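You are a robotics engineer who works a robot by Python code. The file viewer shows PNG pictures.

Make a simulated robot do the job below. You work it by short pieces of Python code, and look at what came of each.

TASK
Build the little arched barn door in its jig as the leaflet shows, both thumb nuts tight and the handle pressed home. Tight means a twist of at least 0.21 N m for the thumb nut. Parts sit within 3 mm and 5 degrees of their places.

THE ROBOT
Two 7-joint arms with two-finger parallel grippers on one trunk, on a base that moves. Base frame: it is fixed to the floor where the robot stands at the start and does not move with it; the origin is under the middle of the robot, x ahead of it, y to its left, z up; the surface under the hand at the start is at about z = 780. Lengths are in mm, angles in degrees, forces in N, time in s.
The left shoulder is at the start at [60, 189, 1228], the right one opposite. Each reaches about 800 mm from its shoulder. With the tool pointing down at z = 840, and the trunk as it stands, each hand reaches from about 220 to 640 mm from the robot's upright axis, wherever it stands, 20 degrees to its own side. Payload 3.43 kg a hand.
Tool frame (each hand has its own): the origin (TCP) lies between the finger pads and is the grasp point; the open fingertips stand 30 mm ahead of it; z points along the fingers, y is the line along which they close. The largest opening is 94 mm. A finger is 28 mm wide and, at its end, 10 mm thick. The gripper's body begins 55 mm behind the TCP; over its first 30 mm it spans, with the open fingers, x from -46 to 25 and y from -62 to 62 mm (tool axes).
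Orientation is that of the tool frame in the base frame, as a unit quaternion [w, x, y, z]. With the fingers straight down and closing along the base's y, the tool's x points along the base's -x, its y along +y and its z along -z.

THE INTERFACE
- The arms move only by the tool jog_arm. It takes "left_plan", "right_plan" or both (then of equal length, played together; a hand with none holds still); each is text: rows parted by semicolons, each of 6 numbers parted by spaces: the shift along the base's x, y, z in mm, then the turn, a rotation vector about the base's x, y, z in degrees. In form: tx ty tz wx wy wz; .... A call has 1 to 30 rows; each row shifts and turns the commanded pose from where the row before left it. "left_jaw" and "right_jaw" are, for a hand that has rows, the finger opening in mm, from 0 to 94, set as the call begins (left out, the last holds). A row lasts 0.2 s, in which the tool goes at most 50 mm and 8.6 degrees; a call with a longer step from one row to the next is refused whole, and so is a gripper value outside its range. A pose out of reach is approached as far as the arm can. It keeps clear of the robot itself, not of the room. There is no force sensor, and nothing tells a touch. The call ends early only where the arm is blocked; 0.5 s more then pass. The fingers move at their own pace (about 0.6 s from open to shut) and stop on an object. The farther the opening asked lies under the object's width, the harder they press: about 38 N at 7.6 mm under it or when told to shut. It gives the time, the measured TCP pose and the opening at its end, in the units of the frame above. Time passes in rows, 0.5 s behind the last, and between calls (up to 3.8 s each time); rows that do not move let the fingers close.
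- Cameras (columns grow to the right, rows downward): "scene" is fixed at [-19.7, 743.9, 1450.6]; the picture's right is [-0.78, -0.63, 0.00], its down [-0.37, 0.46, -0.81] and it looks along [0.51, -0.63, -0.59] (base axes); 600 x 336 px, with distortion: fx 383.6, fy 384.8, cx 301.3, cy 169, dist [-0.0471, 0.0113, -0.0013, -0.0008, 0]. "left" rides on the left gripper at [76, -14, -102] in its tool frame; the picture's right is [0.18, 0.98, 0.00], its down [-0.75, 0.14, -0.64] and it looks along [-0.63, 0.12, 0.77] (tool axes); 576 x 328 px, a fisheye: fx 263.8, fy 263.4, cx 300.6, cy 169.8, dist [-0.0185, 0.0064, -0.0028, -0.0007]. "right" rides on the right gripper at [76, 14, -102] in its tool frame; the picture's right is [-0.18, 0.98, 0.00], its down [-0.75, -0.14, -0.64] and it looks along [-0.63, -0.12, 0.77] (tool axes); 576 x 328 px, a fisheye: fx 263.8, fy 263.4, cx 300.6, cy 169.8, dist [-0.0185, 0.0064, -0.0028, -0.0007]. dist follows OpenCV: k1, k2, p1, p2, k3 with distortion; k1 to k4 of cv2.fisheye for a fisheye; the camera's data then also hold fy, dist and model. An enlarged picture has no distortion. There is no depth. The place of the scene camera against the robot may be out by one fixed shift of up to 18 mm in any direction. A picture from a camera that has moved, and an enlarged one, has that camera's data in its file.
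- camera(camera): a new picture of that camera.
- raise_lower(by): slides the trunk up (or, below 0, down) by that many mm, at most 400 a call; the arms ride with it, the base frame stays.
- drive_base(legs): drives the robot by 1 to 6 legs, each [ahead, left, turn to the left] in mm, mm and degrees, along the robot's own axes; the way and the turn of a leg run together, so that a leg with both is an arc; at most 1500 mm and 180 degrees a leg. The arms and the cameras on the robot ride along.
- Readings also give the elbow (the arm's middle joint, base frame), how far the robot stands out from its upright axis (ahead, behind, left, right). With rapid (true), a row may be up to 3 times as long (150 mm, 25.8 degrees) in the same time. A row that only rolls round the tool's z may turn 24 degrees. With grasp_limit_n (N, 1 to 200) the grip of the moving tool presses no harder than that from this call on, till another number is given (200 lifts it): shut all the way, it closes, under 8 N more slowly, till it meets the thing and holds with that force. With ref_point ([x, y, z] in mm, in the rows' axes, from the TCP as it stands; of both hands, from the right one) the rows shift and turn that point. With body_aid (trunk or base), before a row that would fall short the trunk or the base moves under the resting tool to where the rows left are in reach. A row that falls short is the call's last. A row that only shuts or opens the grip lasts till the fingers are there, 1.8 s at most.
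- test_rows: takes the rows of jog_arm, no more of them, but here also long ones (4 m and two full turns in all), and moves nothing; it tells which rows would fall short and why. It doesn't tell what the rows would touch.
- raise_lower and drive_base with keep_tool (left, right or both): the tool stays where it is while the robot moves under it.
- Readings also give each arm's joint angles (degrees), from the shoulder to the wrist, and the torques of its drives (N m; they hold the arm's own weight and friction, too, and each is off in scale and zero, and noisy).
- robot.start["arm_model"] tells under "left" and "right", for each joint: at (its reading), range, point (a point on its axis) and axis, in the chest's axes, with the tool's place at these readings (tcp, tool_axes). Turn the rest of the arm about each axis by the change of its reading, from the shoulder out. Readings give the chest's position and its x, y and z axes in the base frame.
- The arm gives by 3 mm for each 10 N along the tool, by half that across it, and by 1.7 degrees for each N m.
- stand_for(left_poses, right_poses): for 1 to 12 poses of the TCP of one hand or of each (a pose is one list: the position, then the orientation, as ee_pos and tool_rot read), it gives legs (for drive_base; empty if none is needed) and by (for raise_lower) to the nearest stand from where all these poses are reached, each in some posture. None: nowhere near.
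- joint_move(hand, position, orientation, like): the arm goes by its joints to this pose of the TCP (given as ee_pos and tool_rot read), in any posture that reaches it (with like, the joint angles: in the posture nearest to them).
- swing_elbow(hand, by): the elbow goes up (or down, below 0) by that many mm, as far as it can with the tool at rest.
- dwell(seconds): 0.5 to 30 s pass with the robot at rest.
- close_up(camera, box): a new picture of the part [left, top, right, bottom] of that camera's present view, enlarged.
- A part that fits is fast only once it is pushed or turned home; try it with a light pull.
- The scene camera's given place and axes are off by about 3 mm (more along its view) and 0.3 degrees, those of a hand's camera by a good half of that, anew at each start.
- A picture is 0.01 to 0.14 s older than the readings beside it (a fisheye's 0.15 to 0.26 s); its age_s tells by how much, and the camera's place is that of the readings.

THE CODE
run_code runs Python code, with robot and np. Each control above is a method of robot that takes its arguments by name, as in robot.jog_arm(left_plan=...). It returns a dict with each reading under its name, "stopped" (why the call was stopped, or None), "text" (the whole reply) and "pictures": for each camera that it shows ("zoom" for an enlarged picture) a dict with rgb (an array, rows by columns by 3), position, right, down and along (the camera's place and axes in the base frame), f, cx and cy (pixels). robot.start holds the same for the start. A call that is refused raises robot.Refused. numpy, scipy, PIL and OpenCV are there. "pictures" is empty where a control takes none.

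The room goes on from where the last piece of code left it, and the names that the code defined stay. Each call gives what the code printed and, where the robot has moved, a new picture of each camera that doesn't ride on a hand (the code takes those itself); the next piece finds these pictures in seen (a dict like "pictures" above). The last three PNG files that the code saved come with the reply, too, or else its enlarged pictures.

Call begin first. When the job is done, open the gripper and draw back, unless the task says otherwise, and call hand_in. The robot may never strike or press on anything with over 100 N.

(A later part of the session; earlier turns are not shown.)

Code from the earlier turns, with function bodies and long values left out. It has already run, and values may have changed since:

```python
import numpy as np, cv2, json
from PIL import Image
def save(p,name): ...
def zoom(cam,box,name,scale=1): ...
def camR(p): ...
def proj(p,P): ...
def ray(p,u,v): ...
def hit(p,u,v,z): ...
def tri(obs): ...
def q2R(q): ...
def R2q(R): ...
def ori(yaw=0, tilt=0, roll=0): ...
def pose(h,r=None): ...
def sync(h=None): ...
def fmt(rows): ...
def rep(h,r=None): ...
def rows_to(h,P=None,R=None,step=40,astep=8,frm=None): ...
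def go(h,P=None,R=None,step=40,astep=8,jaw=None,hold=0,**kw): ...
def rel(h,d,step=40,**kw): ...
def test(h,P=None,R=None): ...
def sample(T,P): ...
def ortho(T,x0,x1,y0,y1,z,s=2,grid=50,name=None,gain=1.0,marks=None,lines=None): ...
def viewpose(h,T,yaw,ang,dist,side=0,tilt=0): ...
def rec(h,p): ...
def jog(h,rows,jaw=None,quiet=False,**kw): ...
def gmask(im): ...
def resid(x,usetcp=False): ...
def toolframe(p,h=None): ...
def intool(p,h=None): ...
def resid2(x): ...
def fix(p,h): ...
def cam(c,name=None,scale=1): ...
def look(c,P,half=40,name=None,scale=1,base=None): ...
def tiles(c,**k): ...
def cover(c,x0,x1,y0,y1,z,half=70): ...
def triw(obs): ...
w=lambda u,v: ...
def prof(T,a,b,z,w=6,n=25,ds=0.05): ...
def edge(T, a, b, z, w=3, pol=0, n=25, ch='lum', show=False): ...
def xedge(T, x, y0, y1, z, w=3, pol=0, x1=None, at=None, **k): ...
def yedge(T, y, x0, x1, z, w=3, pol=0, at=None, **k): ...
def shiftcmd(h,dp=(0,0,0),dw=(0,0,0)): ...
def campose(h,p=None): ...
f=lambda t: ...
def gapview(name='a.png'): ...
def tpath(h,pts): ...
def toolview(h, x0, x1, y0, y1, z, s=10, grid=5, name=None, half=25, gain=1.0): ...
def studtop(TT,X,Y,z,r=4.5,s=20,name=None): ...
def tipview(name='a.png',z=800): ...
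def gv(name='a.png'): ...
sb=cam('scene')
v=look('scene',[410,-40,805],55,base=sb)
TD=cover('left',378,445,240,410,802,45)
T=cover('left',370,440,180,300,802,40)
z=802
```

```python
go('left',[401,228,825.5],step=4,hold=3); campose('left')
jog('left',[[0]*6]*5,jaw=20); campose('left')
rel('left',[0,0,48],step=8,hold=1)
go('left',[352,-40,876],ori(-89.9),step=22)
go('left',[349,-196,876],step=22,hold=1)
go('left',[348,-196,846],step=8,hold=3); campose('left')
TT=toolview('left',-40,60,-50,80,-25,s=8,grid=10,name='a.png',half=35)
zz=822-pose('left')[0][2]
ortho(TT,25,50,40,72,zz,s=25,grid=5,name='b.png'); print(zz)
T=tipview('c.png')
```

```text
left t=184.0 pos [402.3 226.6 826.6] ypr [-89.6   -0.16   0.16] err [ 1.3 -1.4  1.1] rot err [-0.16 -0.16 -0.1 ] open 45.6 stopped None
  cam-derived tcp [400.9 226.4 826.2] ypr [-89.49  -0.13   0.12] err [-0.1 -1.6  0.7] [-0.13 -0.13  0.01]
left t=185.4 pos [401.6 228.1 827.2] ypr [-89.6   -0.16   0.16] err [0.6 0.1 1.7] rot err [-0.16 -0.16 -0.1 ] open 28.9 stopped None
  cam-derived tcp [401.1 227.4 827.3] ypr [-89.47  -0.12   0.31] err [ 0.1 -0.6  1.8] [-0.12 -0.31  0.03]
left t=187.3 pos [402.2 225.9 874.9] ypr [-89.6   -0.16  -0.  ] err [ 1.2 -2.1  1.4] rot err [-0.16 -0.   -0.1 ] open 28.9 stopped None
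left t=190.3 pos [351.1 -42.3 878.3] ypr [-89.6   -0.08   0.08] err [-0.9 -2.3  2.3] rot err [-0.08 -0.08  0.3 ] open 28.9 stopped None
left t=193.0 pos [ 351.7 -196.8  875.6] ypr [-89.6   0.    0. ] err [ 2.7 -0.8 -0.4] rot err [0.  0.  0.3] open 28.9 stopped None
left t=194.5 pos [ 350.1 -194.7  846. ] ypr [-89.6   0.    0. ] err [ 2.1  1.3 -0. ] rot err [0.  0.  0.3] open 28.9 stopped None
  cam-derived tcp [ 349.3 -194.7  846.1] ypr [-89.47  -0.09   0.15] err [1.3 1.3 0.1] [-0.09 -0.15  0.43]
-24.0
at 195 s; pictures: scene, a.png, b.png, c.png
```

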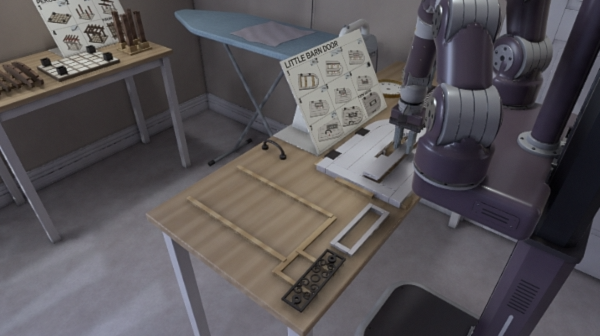

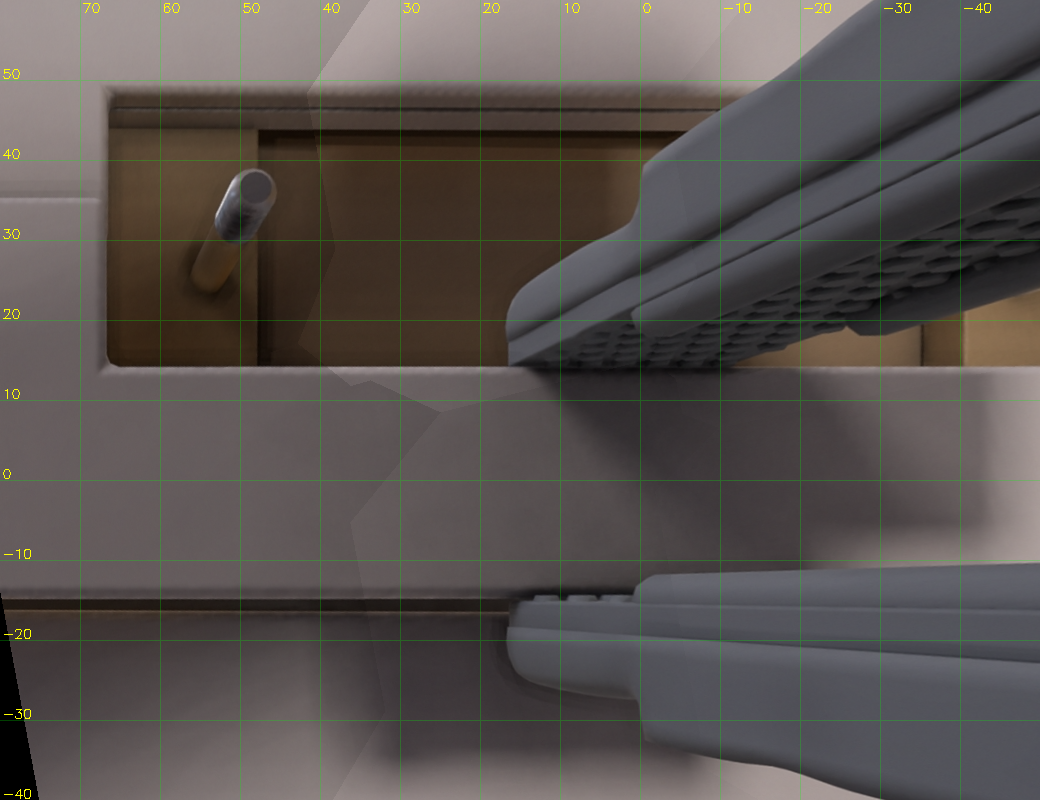

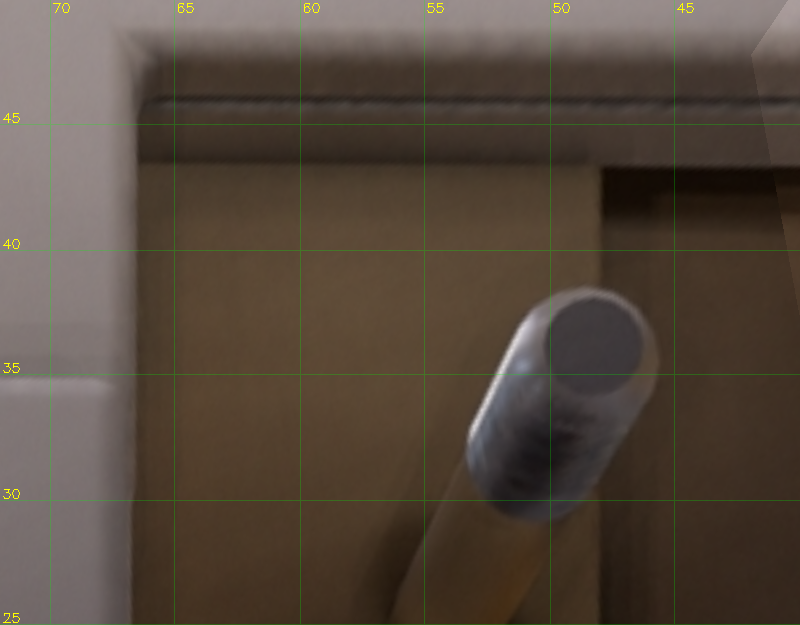

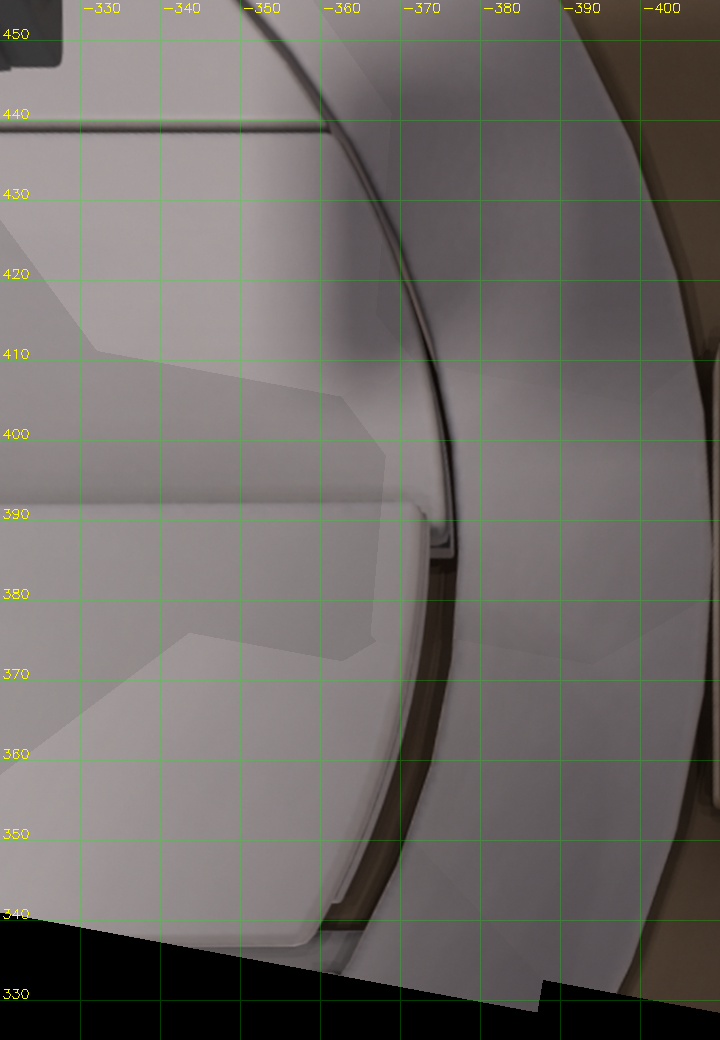

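```python
go('left',[347.6,-197.5,838.5],ori(-90.08),step=3,hold=3); campose('left')
def chkD():
    TT=toolview('left',-40,60,-50,80,-25,s=8,grid=10,name='a.png',half=35)
    zz=822-pose('left')[0][2]
    i1=ortho(TT,25,50,40,72,zz,s=25,grid=5); print(zz)
    sb=cam('scene'); v=look('scene',[360,-40,805],55,base=sb); i2=ortho(v,310,435,-80,10,800,s=5,grid=10)
    Image.fromarray(np.hstack([i1,i2])).save('b.png')
    T=tipview('c.png')
chkD()
```

```text
left t=195.8 pos [ 349.3 -197.1  837.7] ypr [-90.     0.08   0.08] err [ 1.7  0.4 -0.8] rot err [ 0.08 -0.08  0.08] open 28.9 stopped None
  cam-derived tcp [ 347.9 -197.   839.5] ypr [-90.    -0.02   0.07] err [0.3 0.5 1. ] [-0.02 -0.07  0.08]
-15.700000000000045
at 196 s; pictures: scene, a.png, b.png, c.png
```

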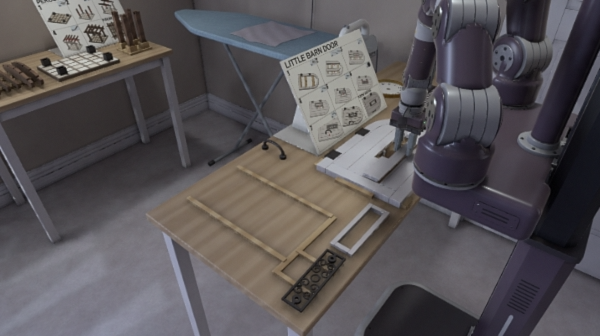

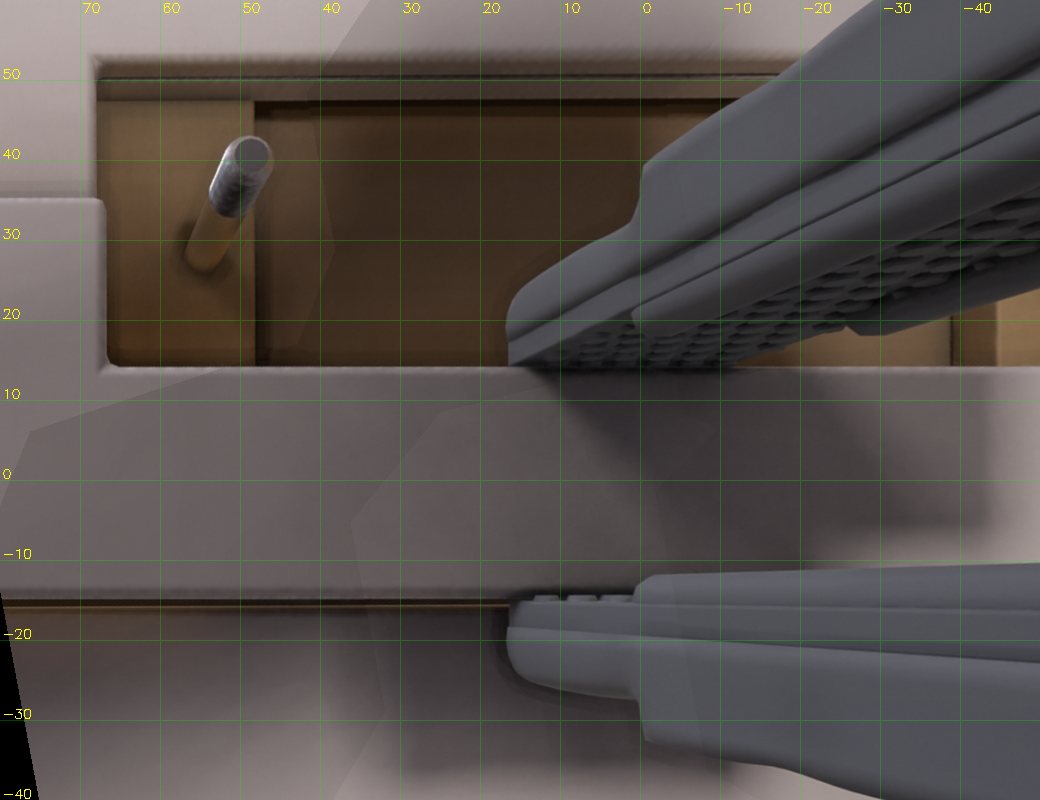

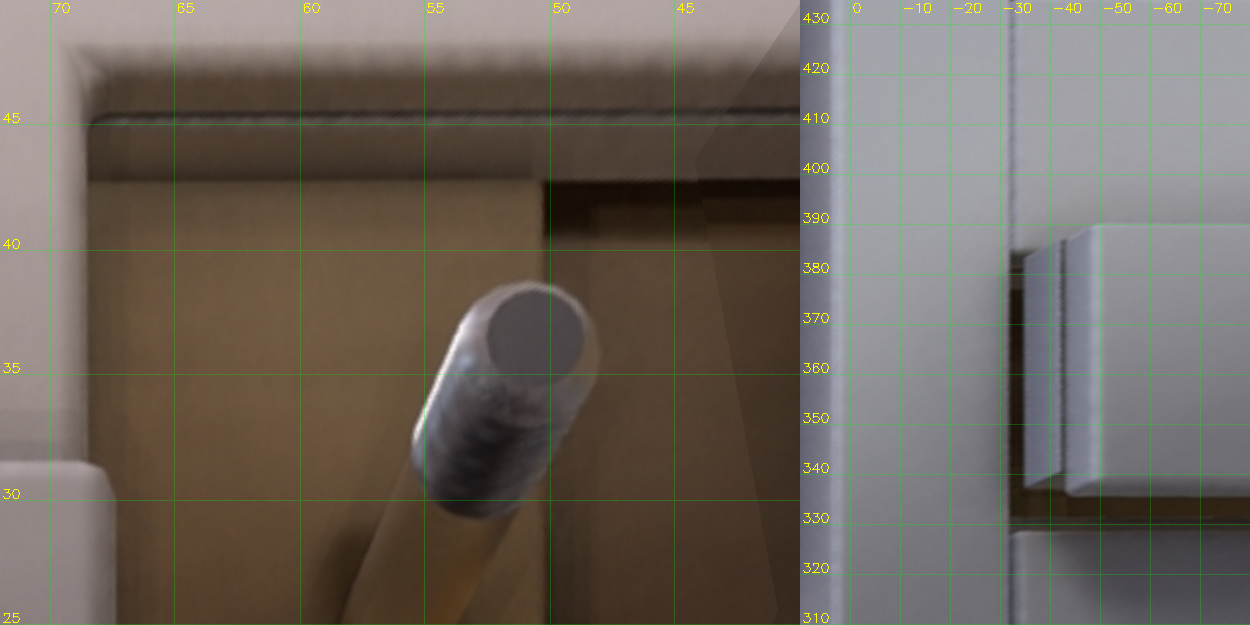

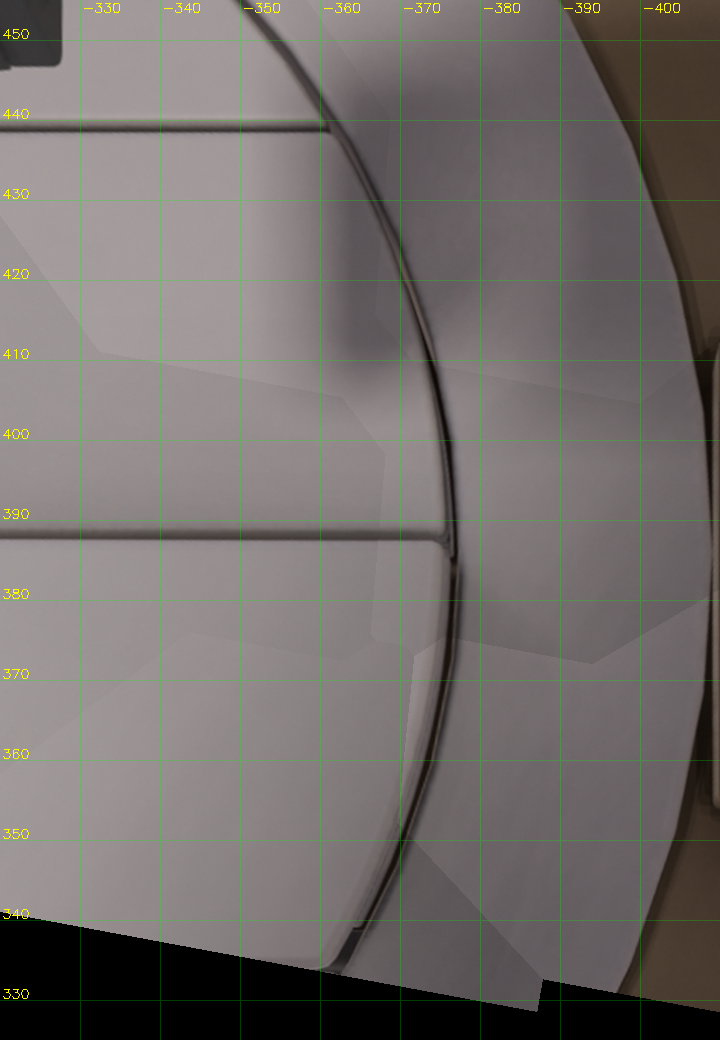

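```python
go('left',[348.0,-197.1,838.5],ori(-90.0),hold=3); campose('left')
chkD()
```

```text
left t=196.7 pos [ 349.3 -197.2  837.8] ypr [-90.    -0.08   0.08] err [ 1.3 -0.1 -0.7] rot err [-0.08 -0.08 -0.  ] open 28.9 stopped None
  cam-derived tcp [ 348.  -197.   839.7] ypr [-90.    -0.03   0.08] err [0.  0.1 1.2] [-0.03 -0.08 -0.  ]
-15.799999999999955
at 197 s; pictures: scene, a.png, b.png, c.png
```

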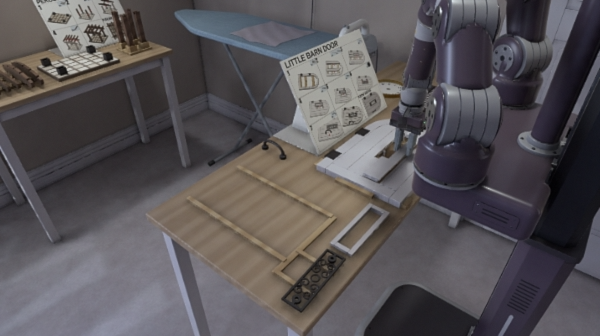

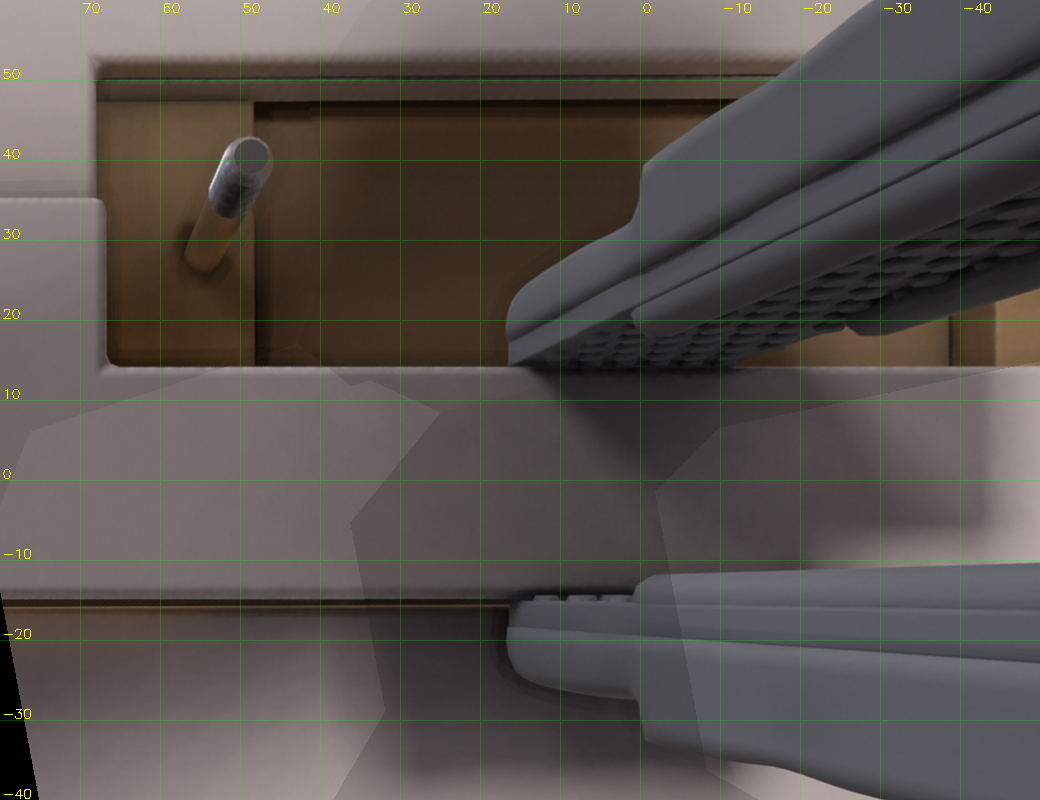

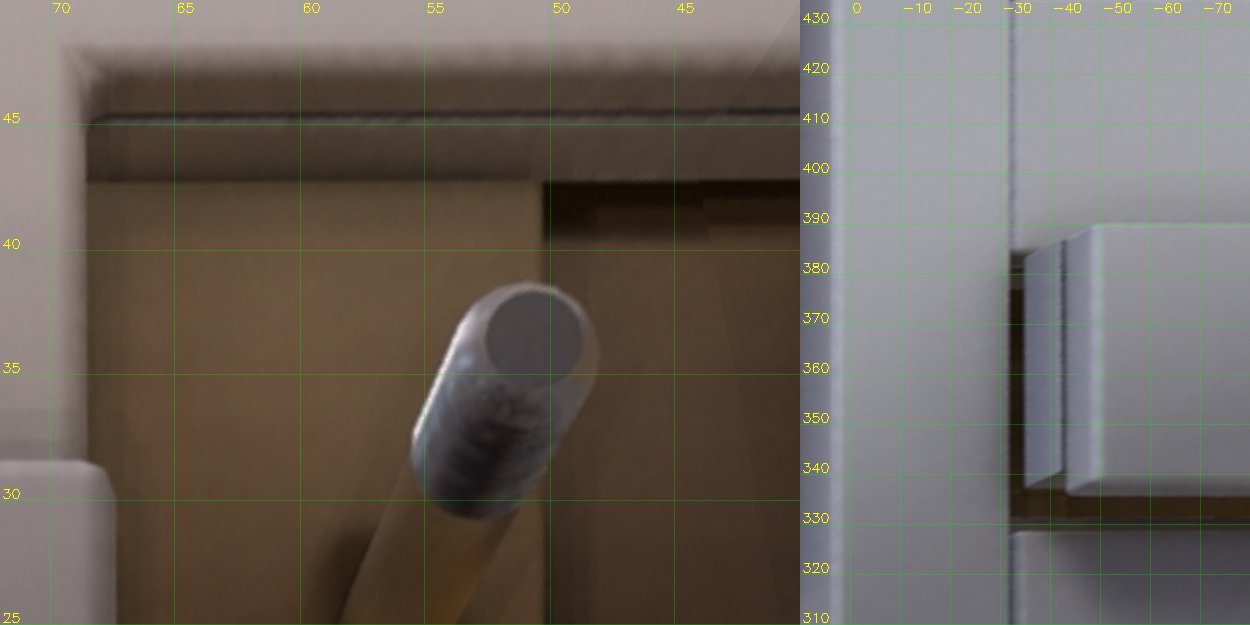

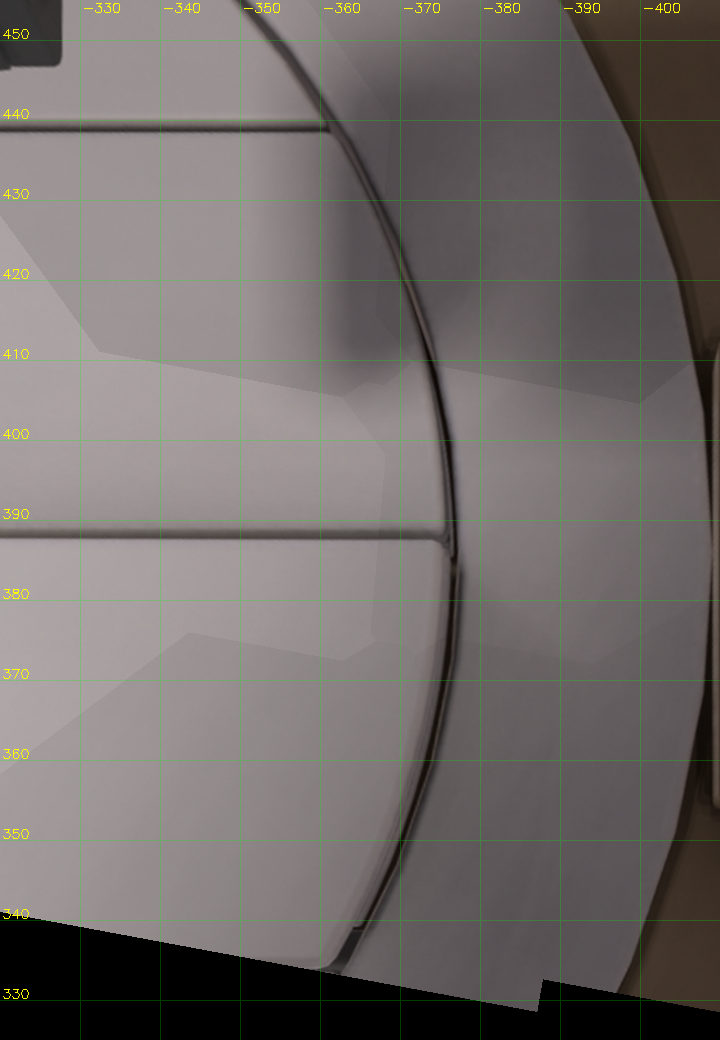

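```python
go('left',[348.2,-196.9,837],ori(-89.93),hold=3); campose('left')
chkD()
```

```text
left t=197.6 pos [ 351.5 -196.4  837. ] ypr [-90.     0.08   0.08] err [3.3 0.5 0. ] rot err [ 0.08 -0.08 -0.07] open 28.9 stopped None
  cam-derived tcp [ 348.7 -196.3  836.9] ypr [-90.1   -0.02   0.05] err [ 0.5  0.6 -0.1] [-0.02 -0.05 -0.17]
-15.0
at 198 s; pictures: scene, a.png, b.png, c.png
```

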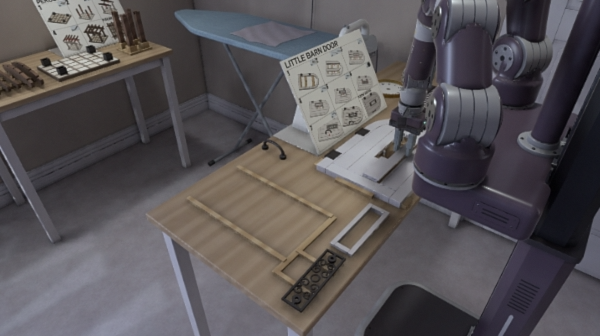

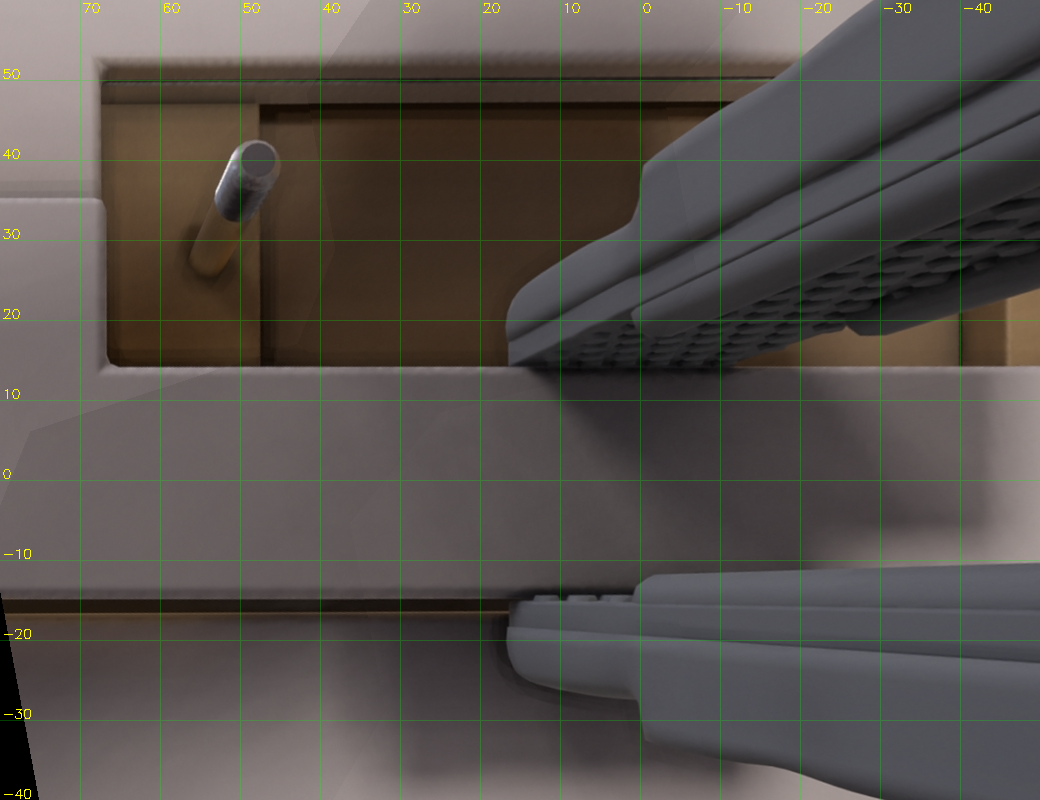

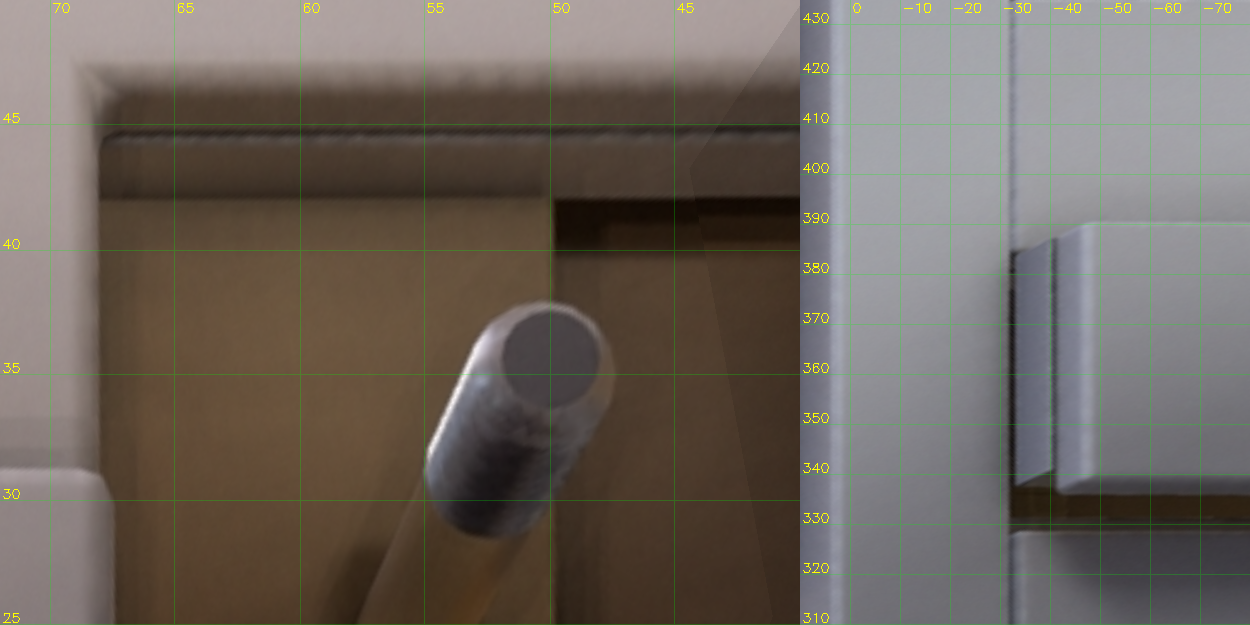

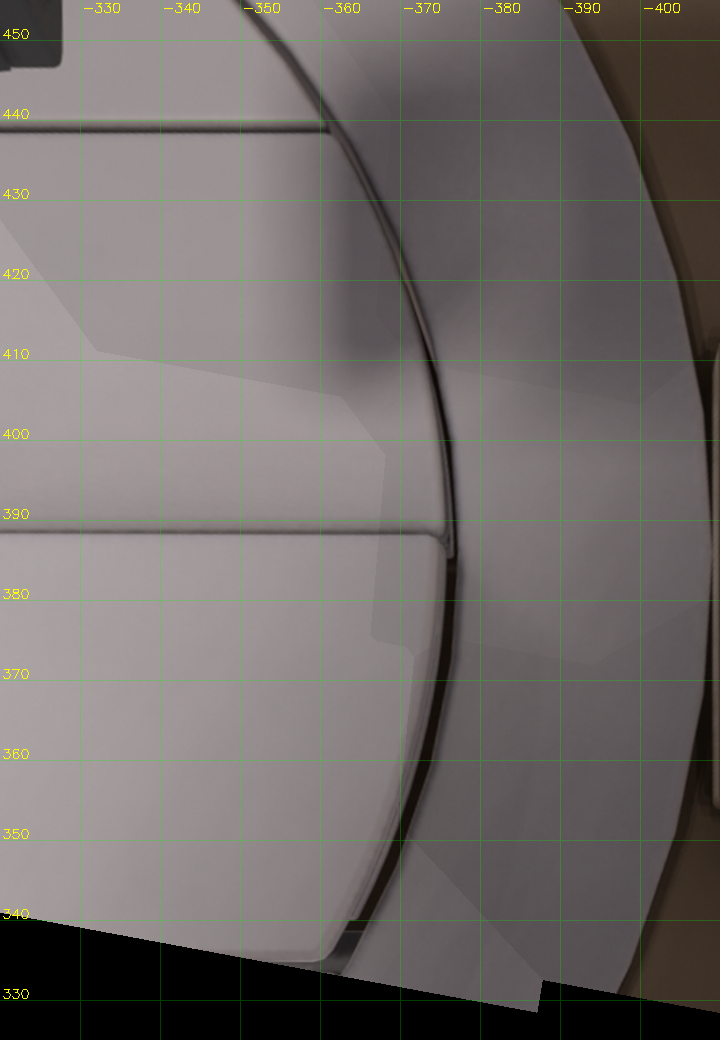

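```python
go('left',[347.9,-197.1,831],step=1.5,hold=3); campose('left')
chkD()
```

```text
left t=199.3 pos [ 348.7 -197.5  832.6] ypr [-90.     0.08   0.08] err [ 0.8 -0.4  1.6] rot err [ 0.08 -0.08 -0.07] open 28.9 stopped None
  cam-derived tcp [ 347.9 -196.7  831.8] ypr [-89.98  -0.03   0.11] err [0.  0.4 0.8] [-0.03 -0.11 -0.05]
-10.600000000000023
at 199 s; pictures: scene, a.png, b.png, c.png
```

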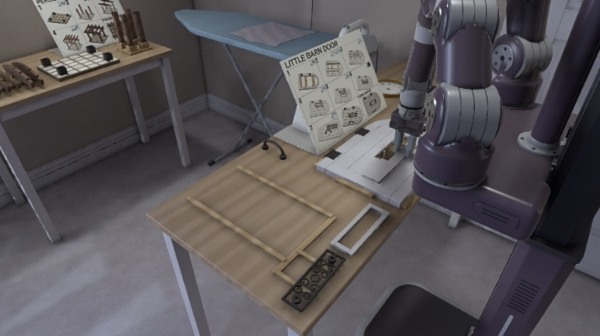

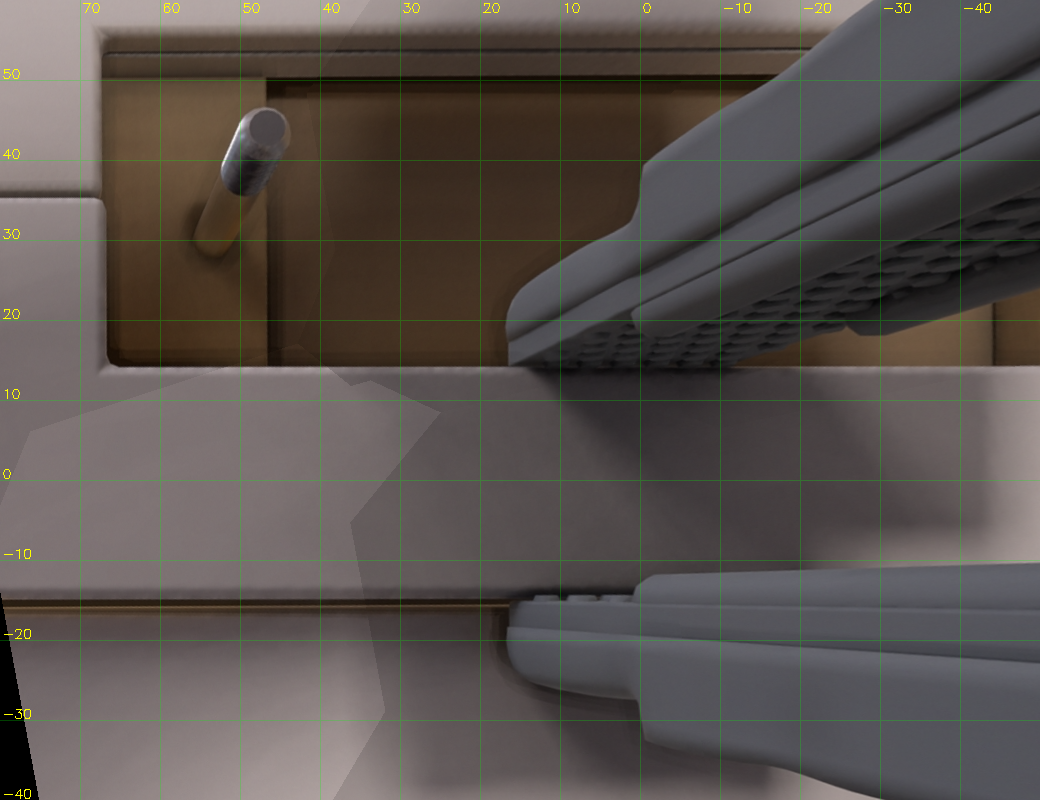

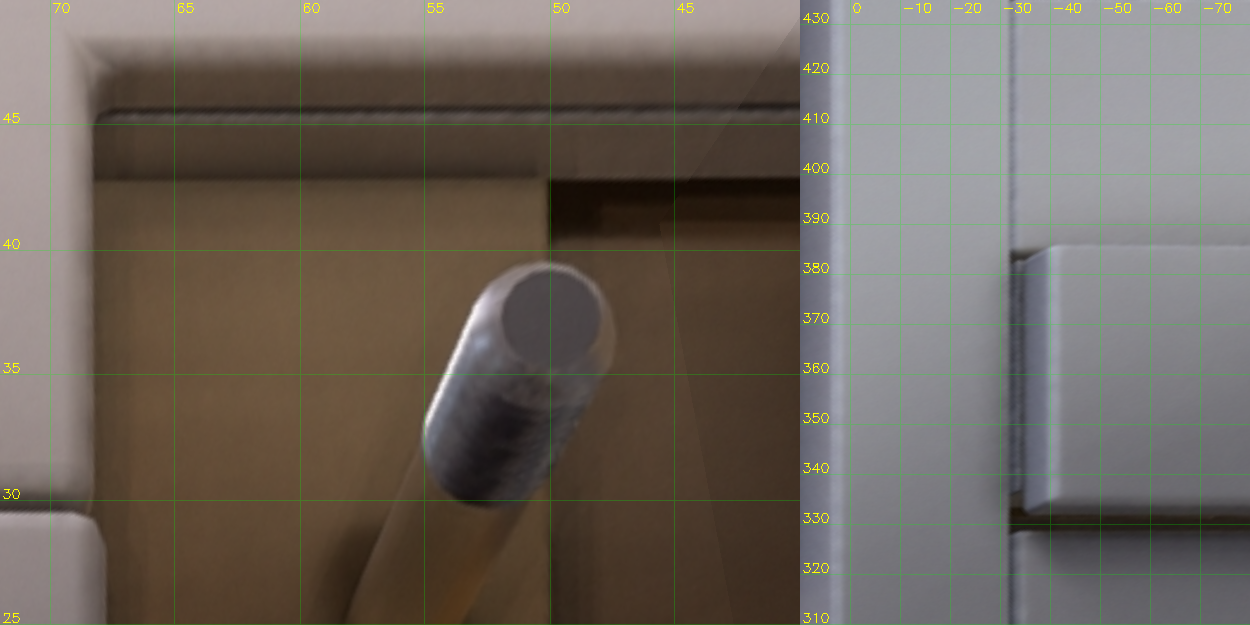

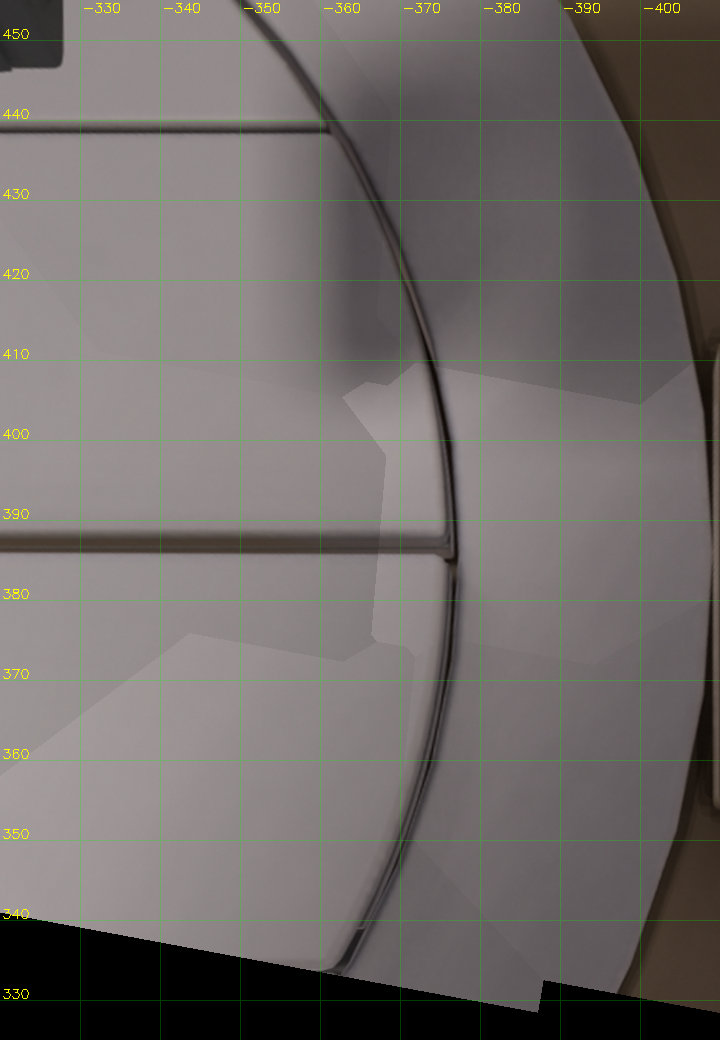

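```python
go('left',[348.4,-197.0,829.8],step=1.5,hold=2); campose('left')
jog('left',[[0]*6]*4,jaw=36)
rel('left',[0,0,35],step=8,hold=1)
go('left',[400,-90,890],ori(-90),jaw=94,hold=3); campose('left')
T=tipview('b.png')
TS0=cover('left',325,450,-230,-15,800,50)
ortho(TS0,310,470,-240,10,800,s=5,grid=10,name='a.png');
sb=cam('scene'); v=look('scene',[380,-150,805],130,'c.png',2,base=sb);
```

```text
left t=200.0 pos [ 349.2 -197.1  829.6] ypr [-89.92   0.08   0.08] err [ 0.8 -0.1 -0.2] rot err [ 0.08 -0.08  0.01] open 28.9 stopped None
  cam-derived tcp [ 348.7 -197.2  830.2] ypr [-89.9    0.     0.04] err [ 0.3 -0.2  0.4] [ 0.   -0.04  0.03]
left t=201.2 pos [ 349.4 -197.1  829.8] ypr [-89.92   0.08  -0.08] err [ 1.  -0.1  0. ] rot err [0.08 0.08 0.01] open 35.7 stopped None
left t=202.6 pos [ 350.7 -197.5  863.8] ypr [-89.92   0.08  -0.08] err [ 2.3 -0.5 -1. ] rot err [0.08 0.08 0.01] open 35.7 stopped None
left t=204.1 pos [399.8 -88.  888.3] ypr [-90.     0.16   0.16] err [-0.2  2.  -1.7] rot err [ 0.16 -0.16 -0.  ] open 93.6 stopped None
  cam-derived tcp [399.9 -89.7 888.6] ypr [-90.06   0.15   0.17] err [-0.1  0.3 -1.4] [ 0.15 -0.17 -0.06]
at 204 s; pictures: scene, b.png, a.png, c.png
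```

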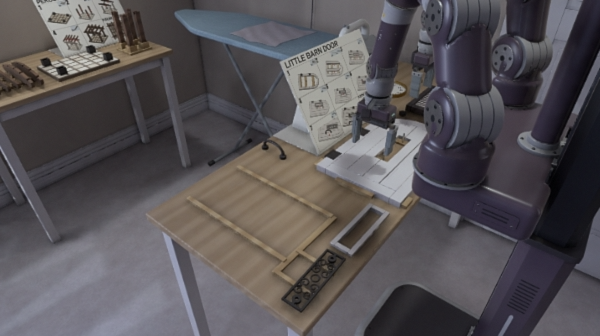

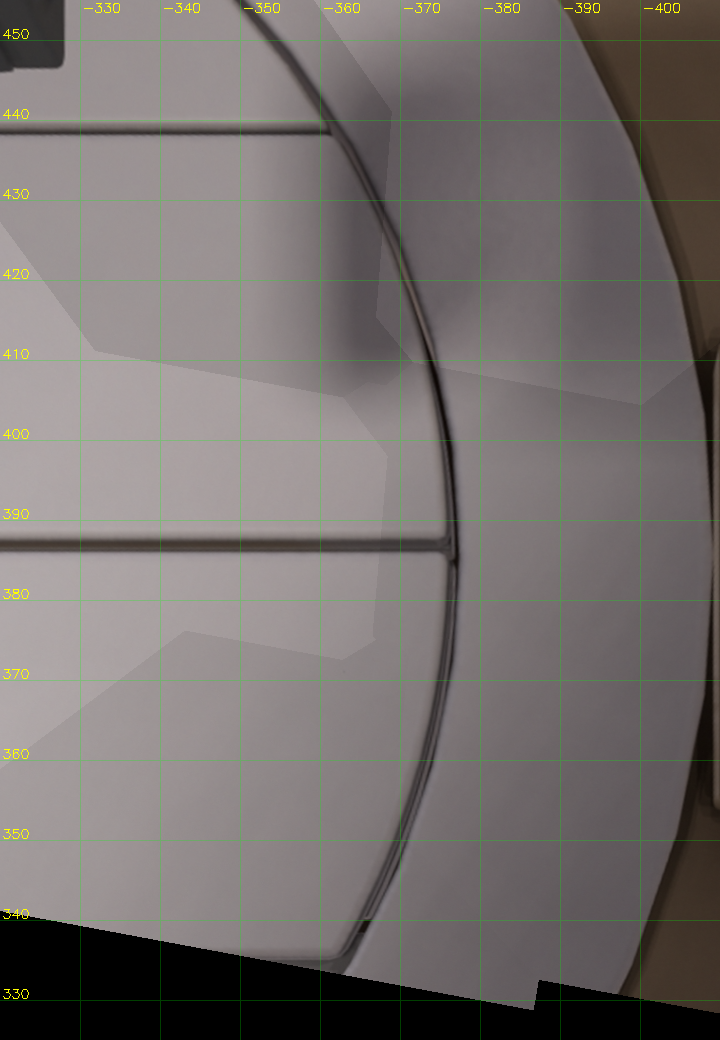

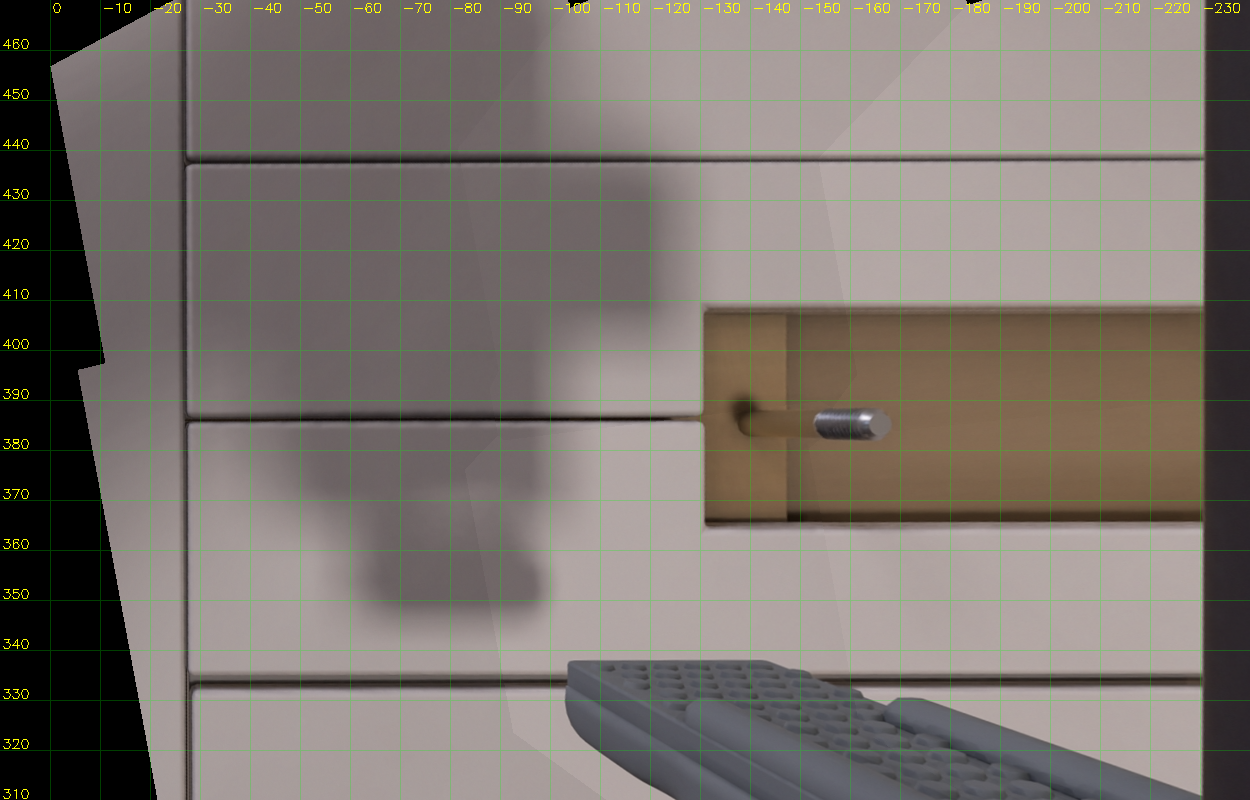

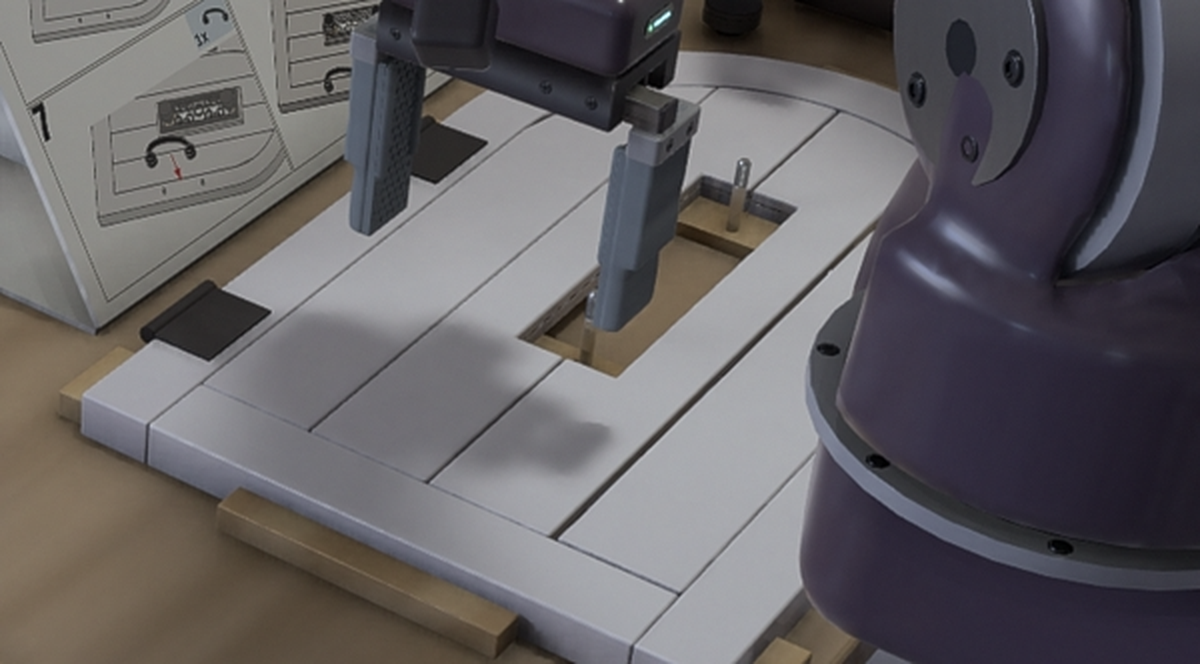

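```python
go('left',[386,-200,865],jaw=0,hold=3)
go('left',[386,-200,820],step=12,hold=1)
go('left',[377,-200,820],step=3,hold=2); campose('left')
def gv(name='a.png'):
    T=cover('left',325,420,-200,-120,800,35)
    ortho(T,320,420,-230,-110,800,s=8,grid=10,name=name); return T
T=gv()
go('left',[374,-200,820],step=3,hold=2); campose('left')
T=gv('b.png')
```

```text
left t=205.4 pos [ 384.7 -200.7  865.3] ypr [-89.92   0.16   0.  ] err [-1.3 -0.7  0.3] rot err [0.16 0.   0.08] open 0.0 stopped None
left t=206.6 pos [ 384.9 -201.   819.2] ypr [-89.92   0.16   0.  ] err [-1.1 -1.  -0.8] rot err [0.16 0.   0.08] open 0.0 stopped None
left t=207.7 pos [ 378.8 -200.8  820.3] ypr [-89.92   0.08  -0.08] err [ 1.8 -0.8  0.3] rot err [0.08 0.08 0.08] open 0.0 stopped None
  cam-derived tcp [ 377.4 -200.5  820.8] ypr [-89.98  -0.04  -0.01] err [ 0.4 -0.5  0.8] [-0.04  0.01  0.02]
left t=208.4 pos [ 375.1 -200.4  820.1] ypr [-89.92   0.08  -0.08] err [ 1.1 -0.4  0.1] rot err [0.08 0.08 0.08] open 0.0 stopped None
  cam-derived tcp [ 374.2 -200.1  820.6] ypr [-89.98   0.07   0.04] err [ 0.2 -0.1  0.6] [ 0.07 -0.04  0.02]
at 208 s; pictures: scene, a.png, b.png
```

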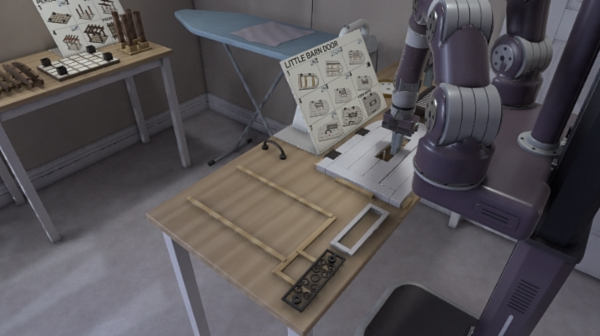

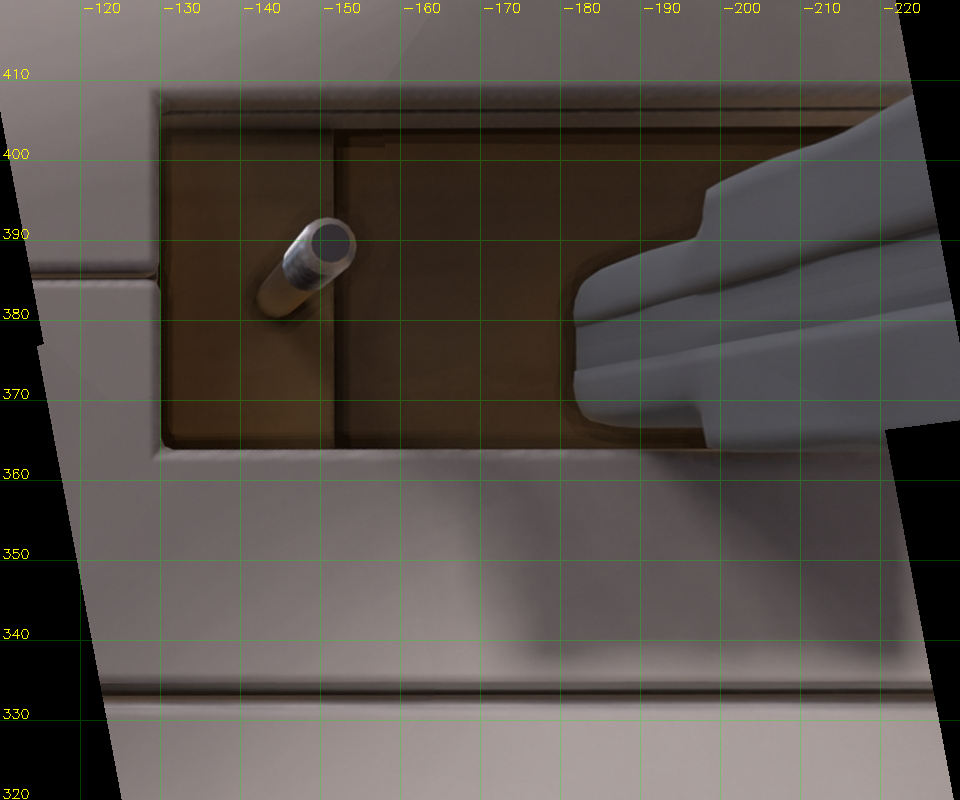

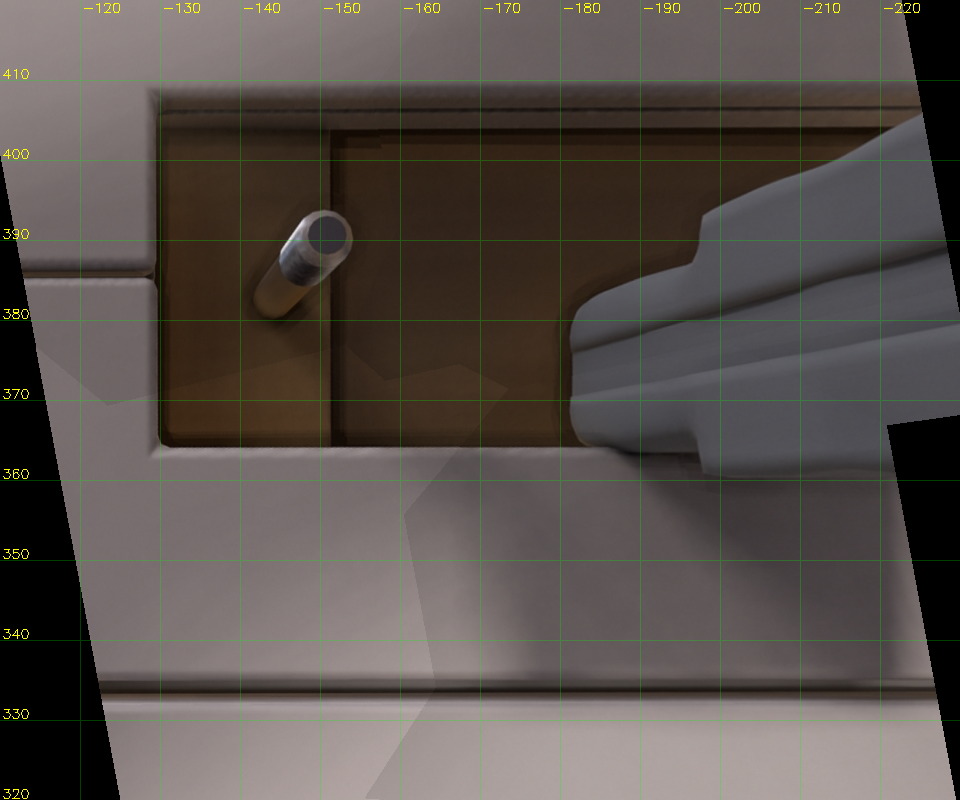

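```python
go('left',[372.3,-200,820],step=3,hold=2); campose('left')
T=gv('a.png')
rel('left',[10,0,0]); rel('left',[0,0,60],step=15)
go('left',[300,160,885],jaw=94,hold=3); campose('left')
TW1=cover('left',250,320,50,235,793,45)
ortho(TW1,235,335,40,250,793,s=6,grid=10,name='b.png'); print(TW1[0]['position'])
```

```text
left t=209.1 pos [ 373.9 -200.5  821.5] ypr [-89.92   0.08  -0.08] err [ 1.6 -0.5  1.5] rot err [0.08 0.08 0.08] open 0.0 stopped None
  cam-derived tcp [ 372.6 -200.4  820.7] ypr [-90.04  -0.03  -0.04] err [ 0.3 -0.4  0.7] [-0.03  0.04 -0.04]
left t=209.8 pos [ 382.1 -201.7  820.8] ypr [-89.92   0.08  -0.08] err [-0.2 -1.7  0.8] rot err [0.08 0.08 0.08] open 0.0 stopped None
left t=211.0 pos [ 382.8 -200.4  881.5] ypr [-89.92   0.08   0.08] err [ 0.5 -0.4  1.5] rot err [ 0.08 -0.08  0.08] open 0.0 stopped None
left t=213.7 pos [302.9 159.1 884.7] ypr [-89.84   0.16   0.32] err [ 2.9 -0.9 -0.3] rot err [ 0.16 -0.32  0.16] open 93.6 stopped None
  cam-derived tcp [301.4 159.6 885.6] ypr [-89.95   0.14   0.37] err [ 1.4 -0.4  0.6] [ 0.14 -0.37  0.05]
[286.10915275 235.12868619 985.31265285]
at 214 s; pictures: scene, a.png, b.png
```

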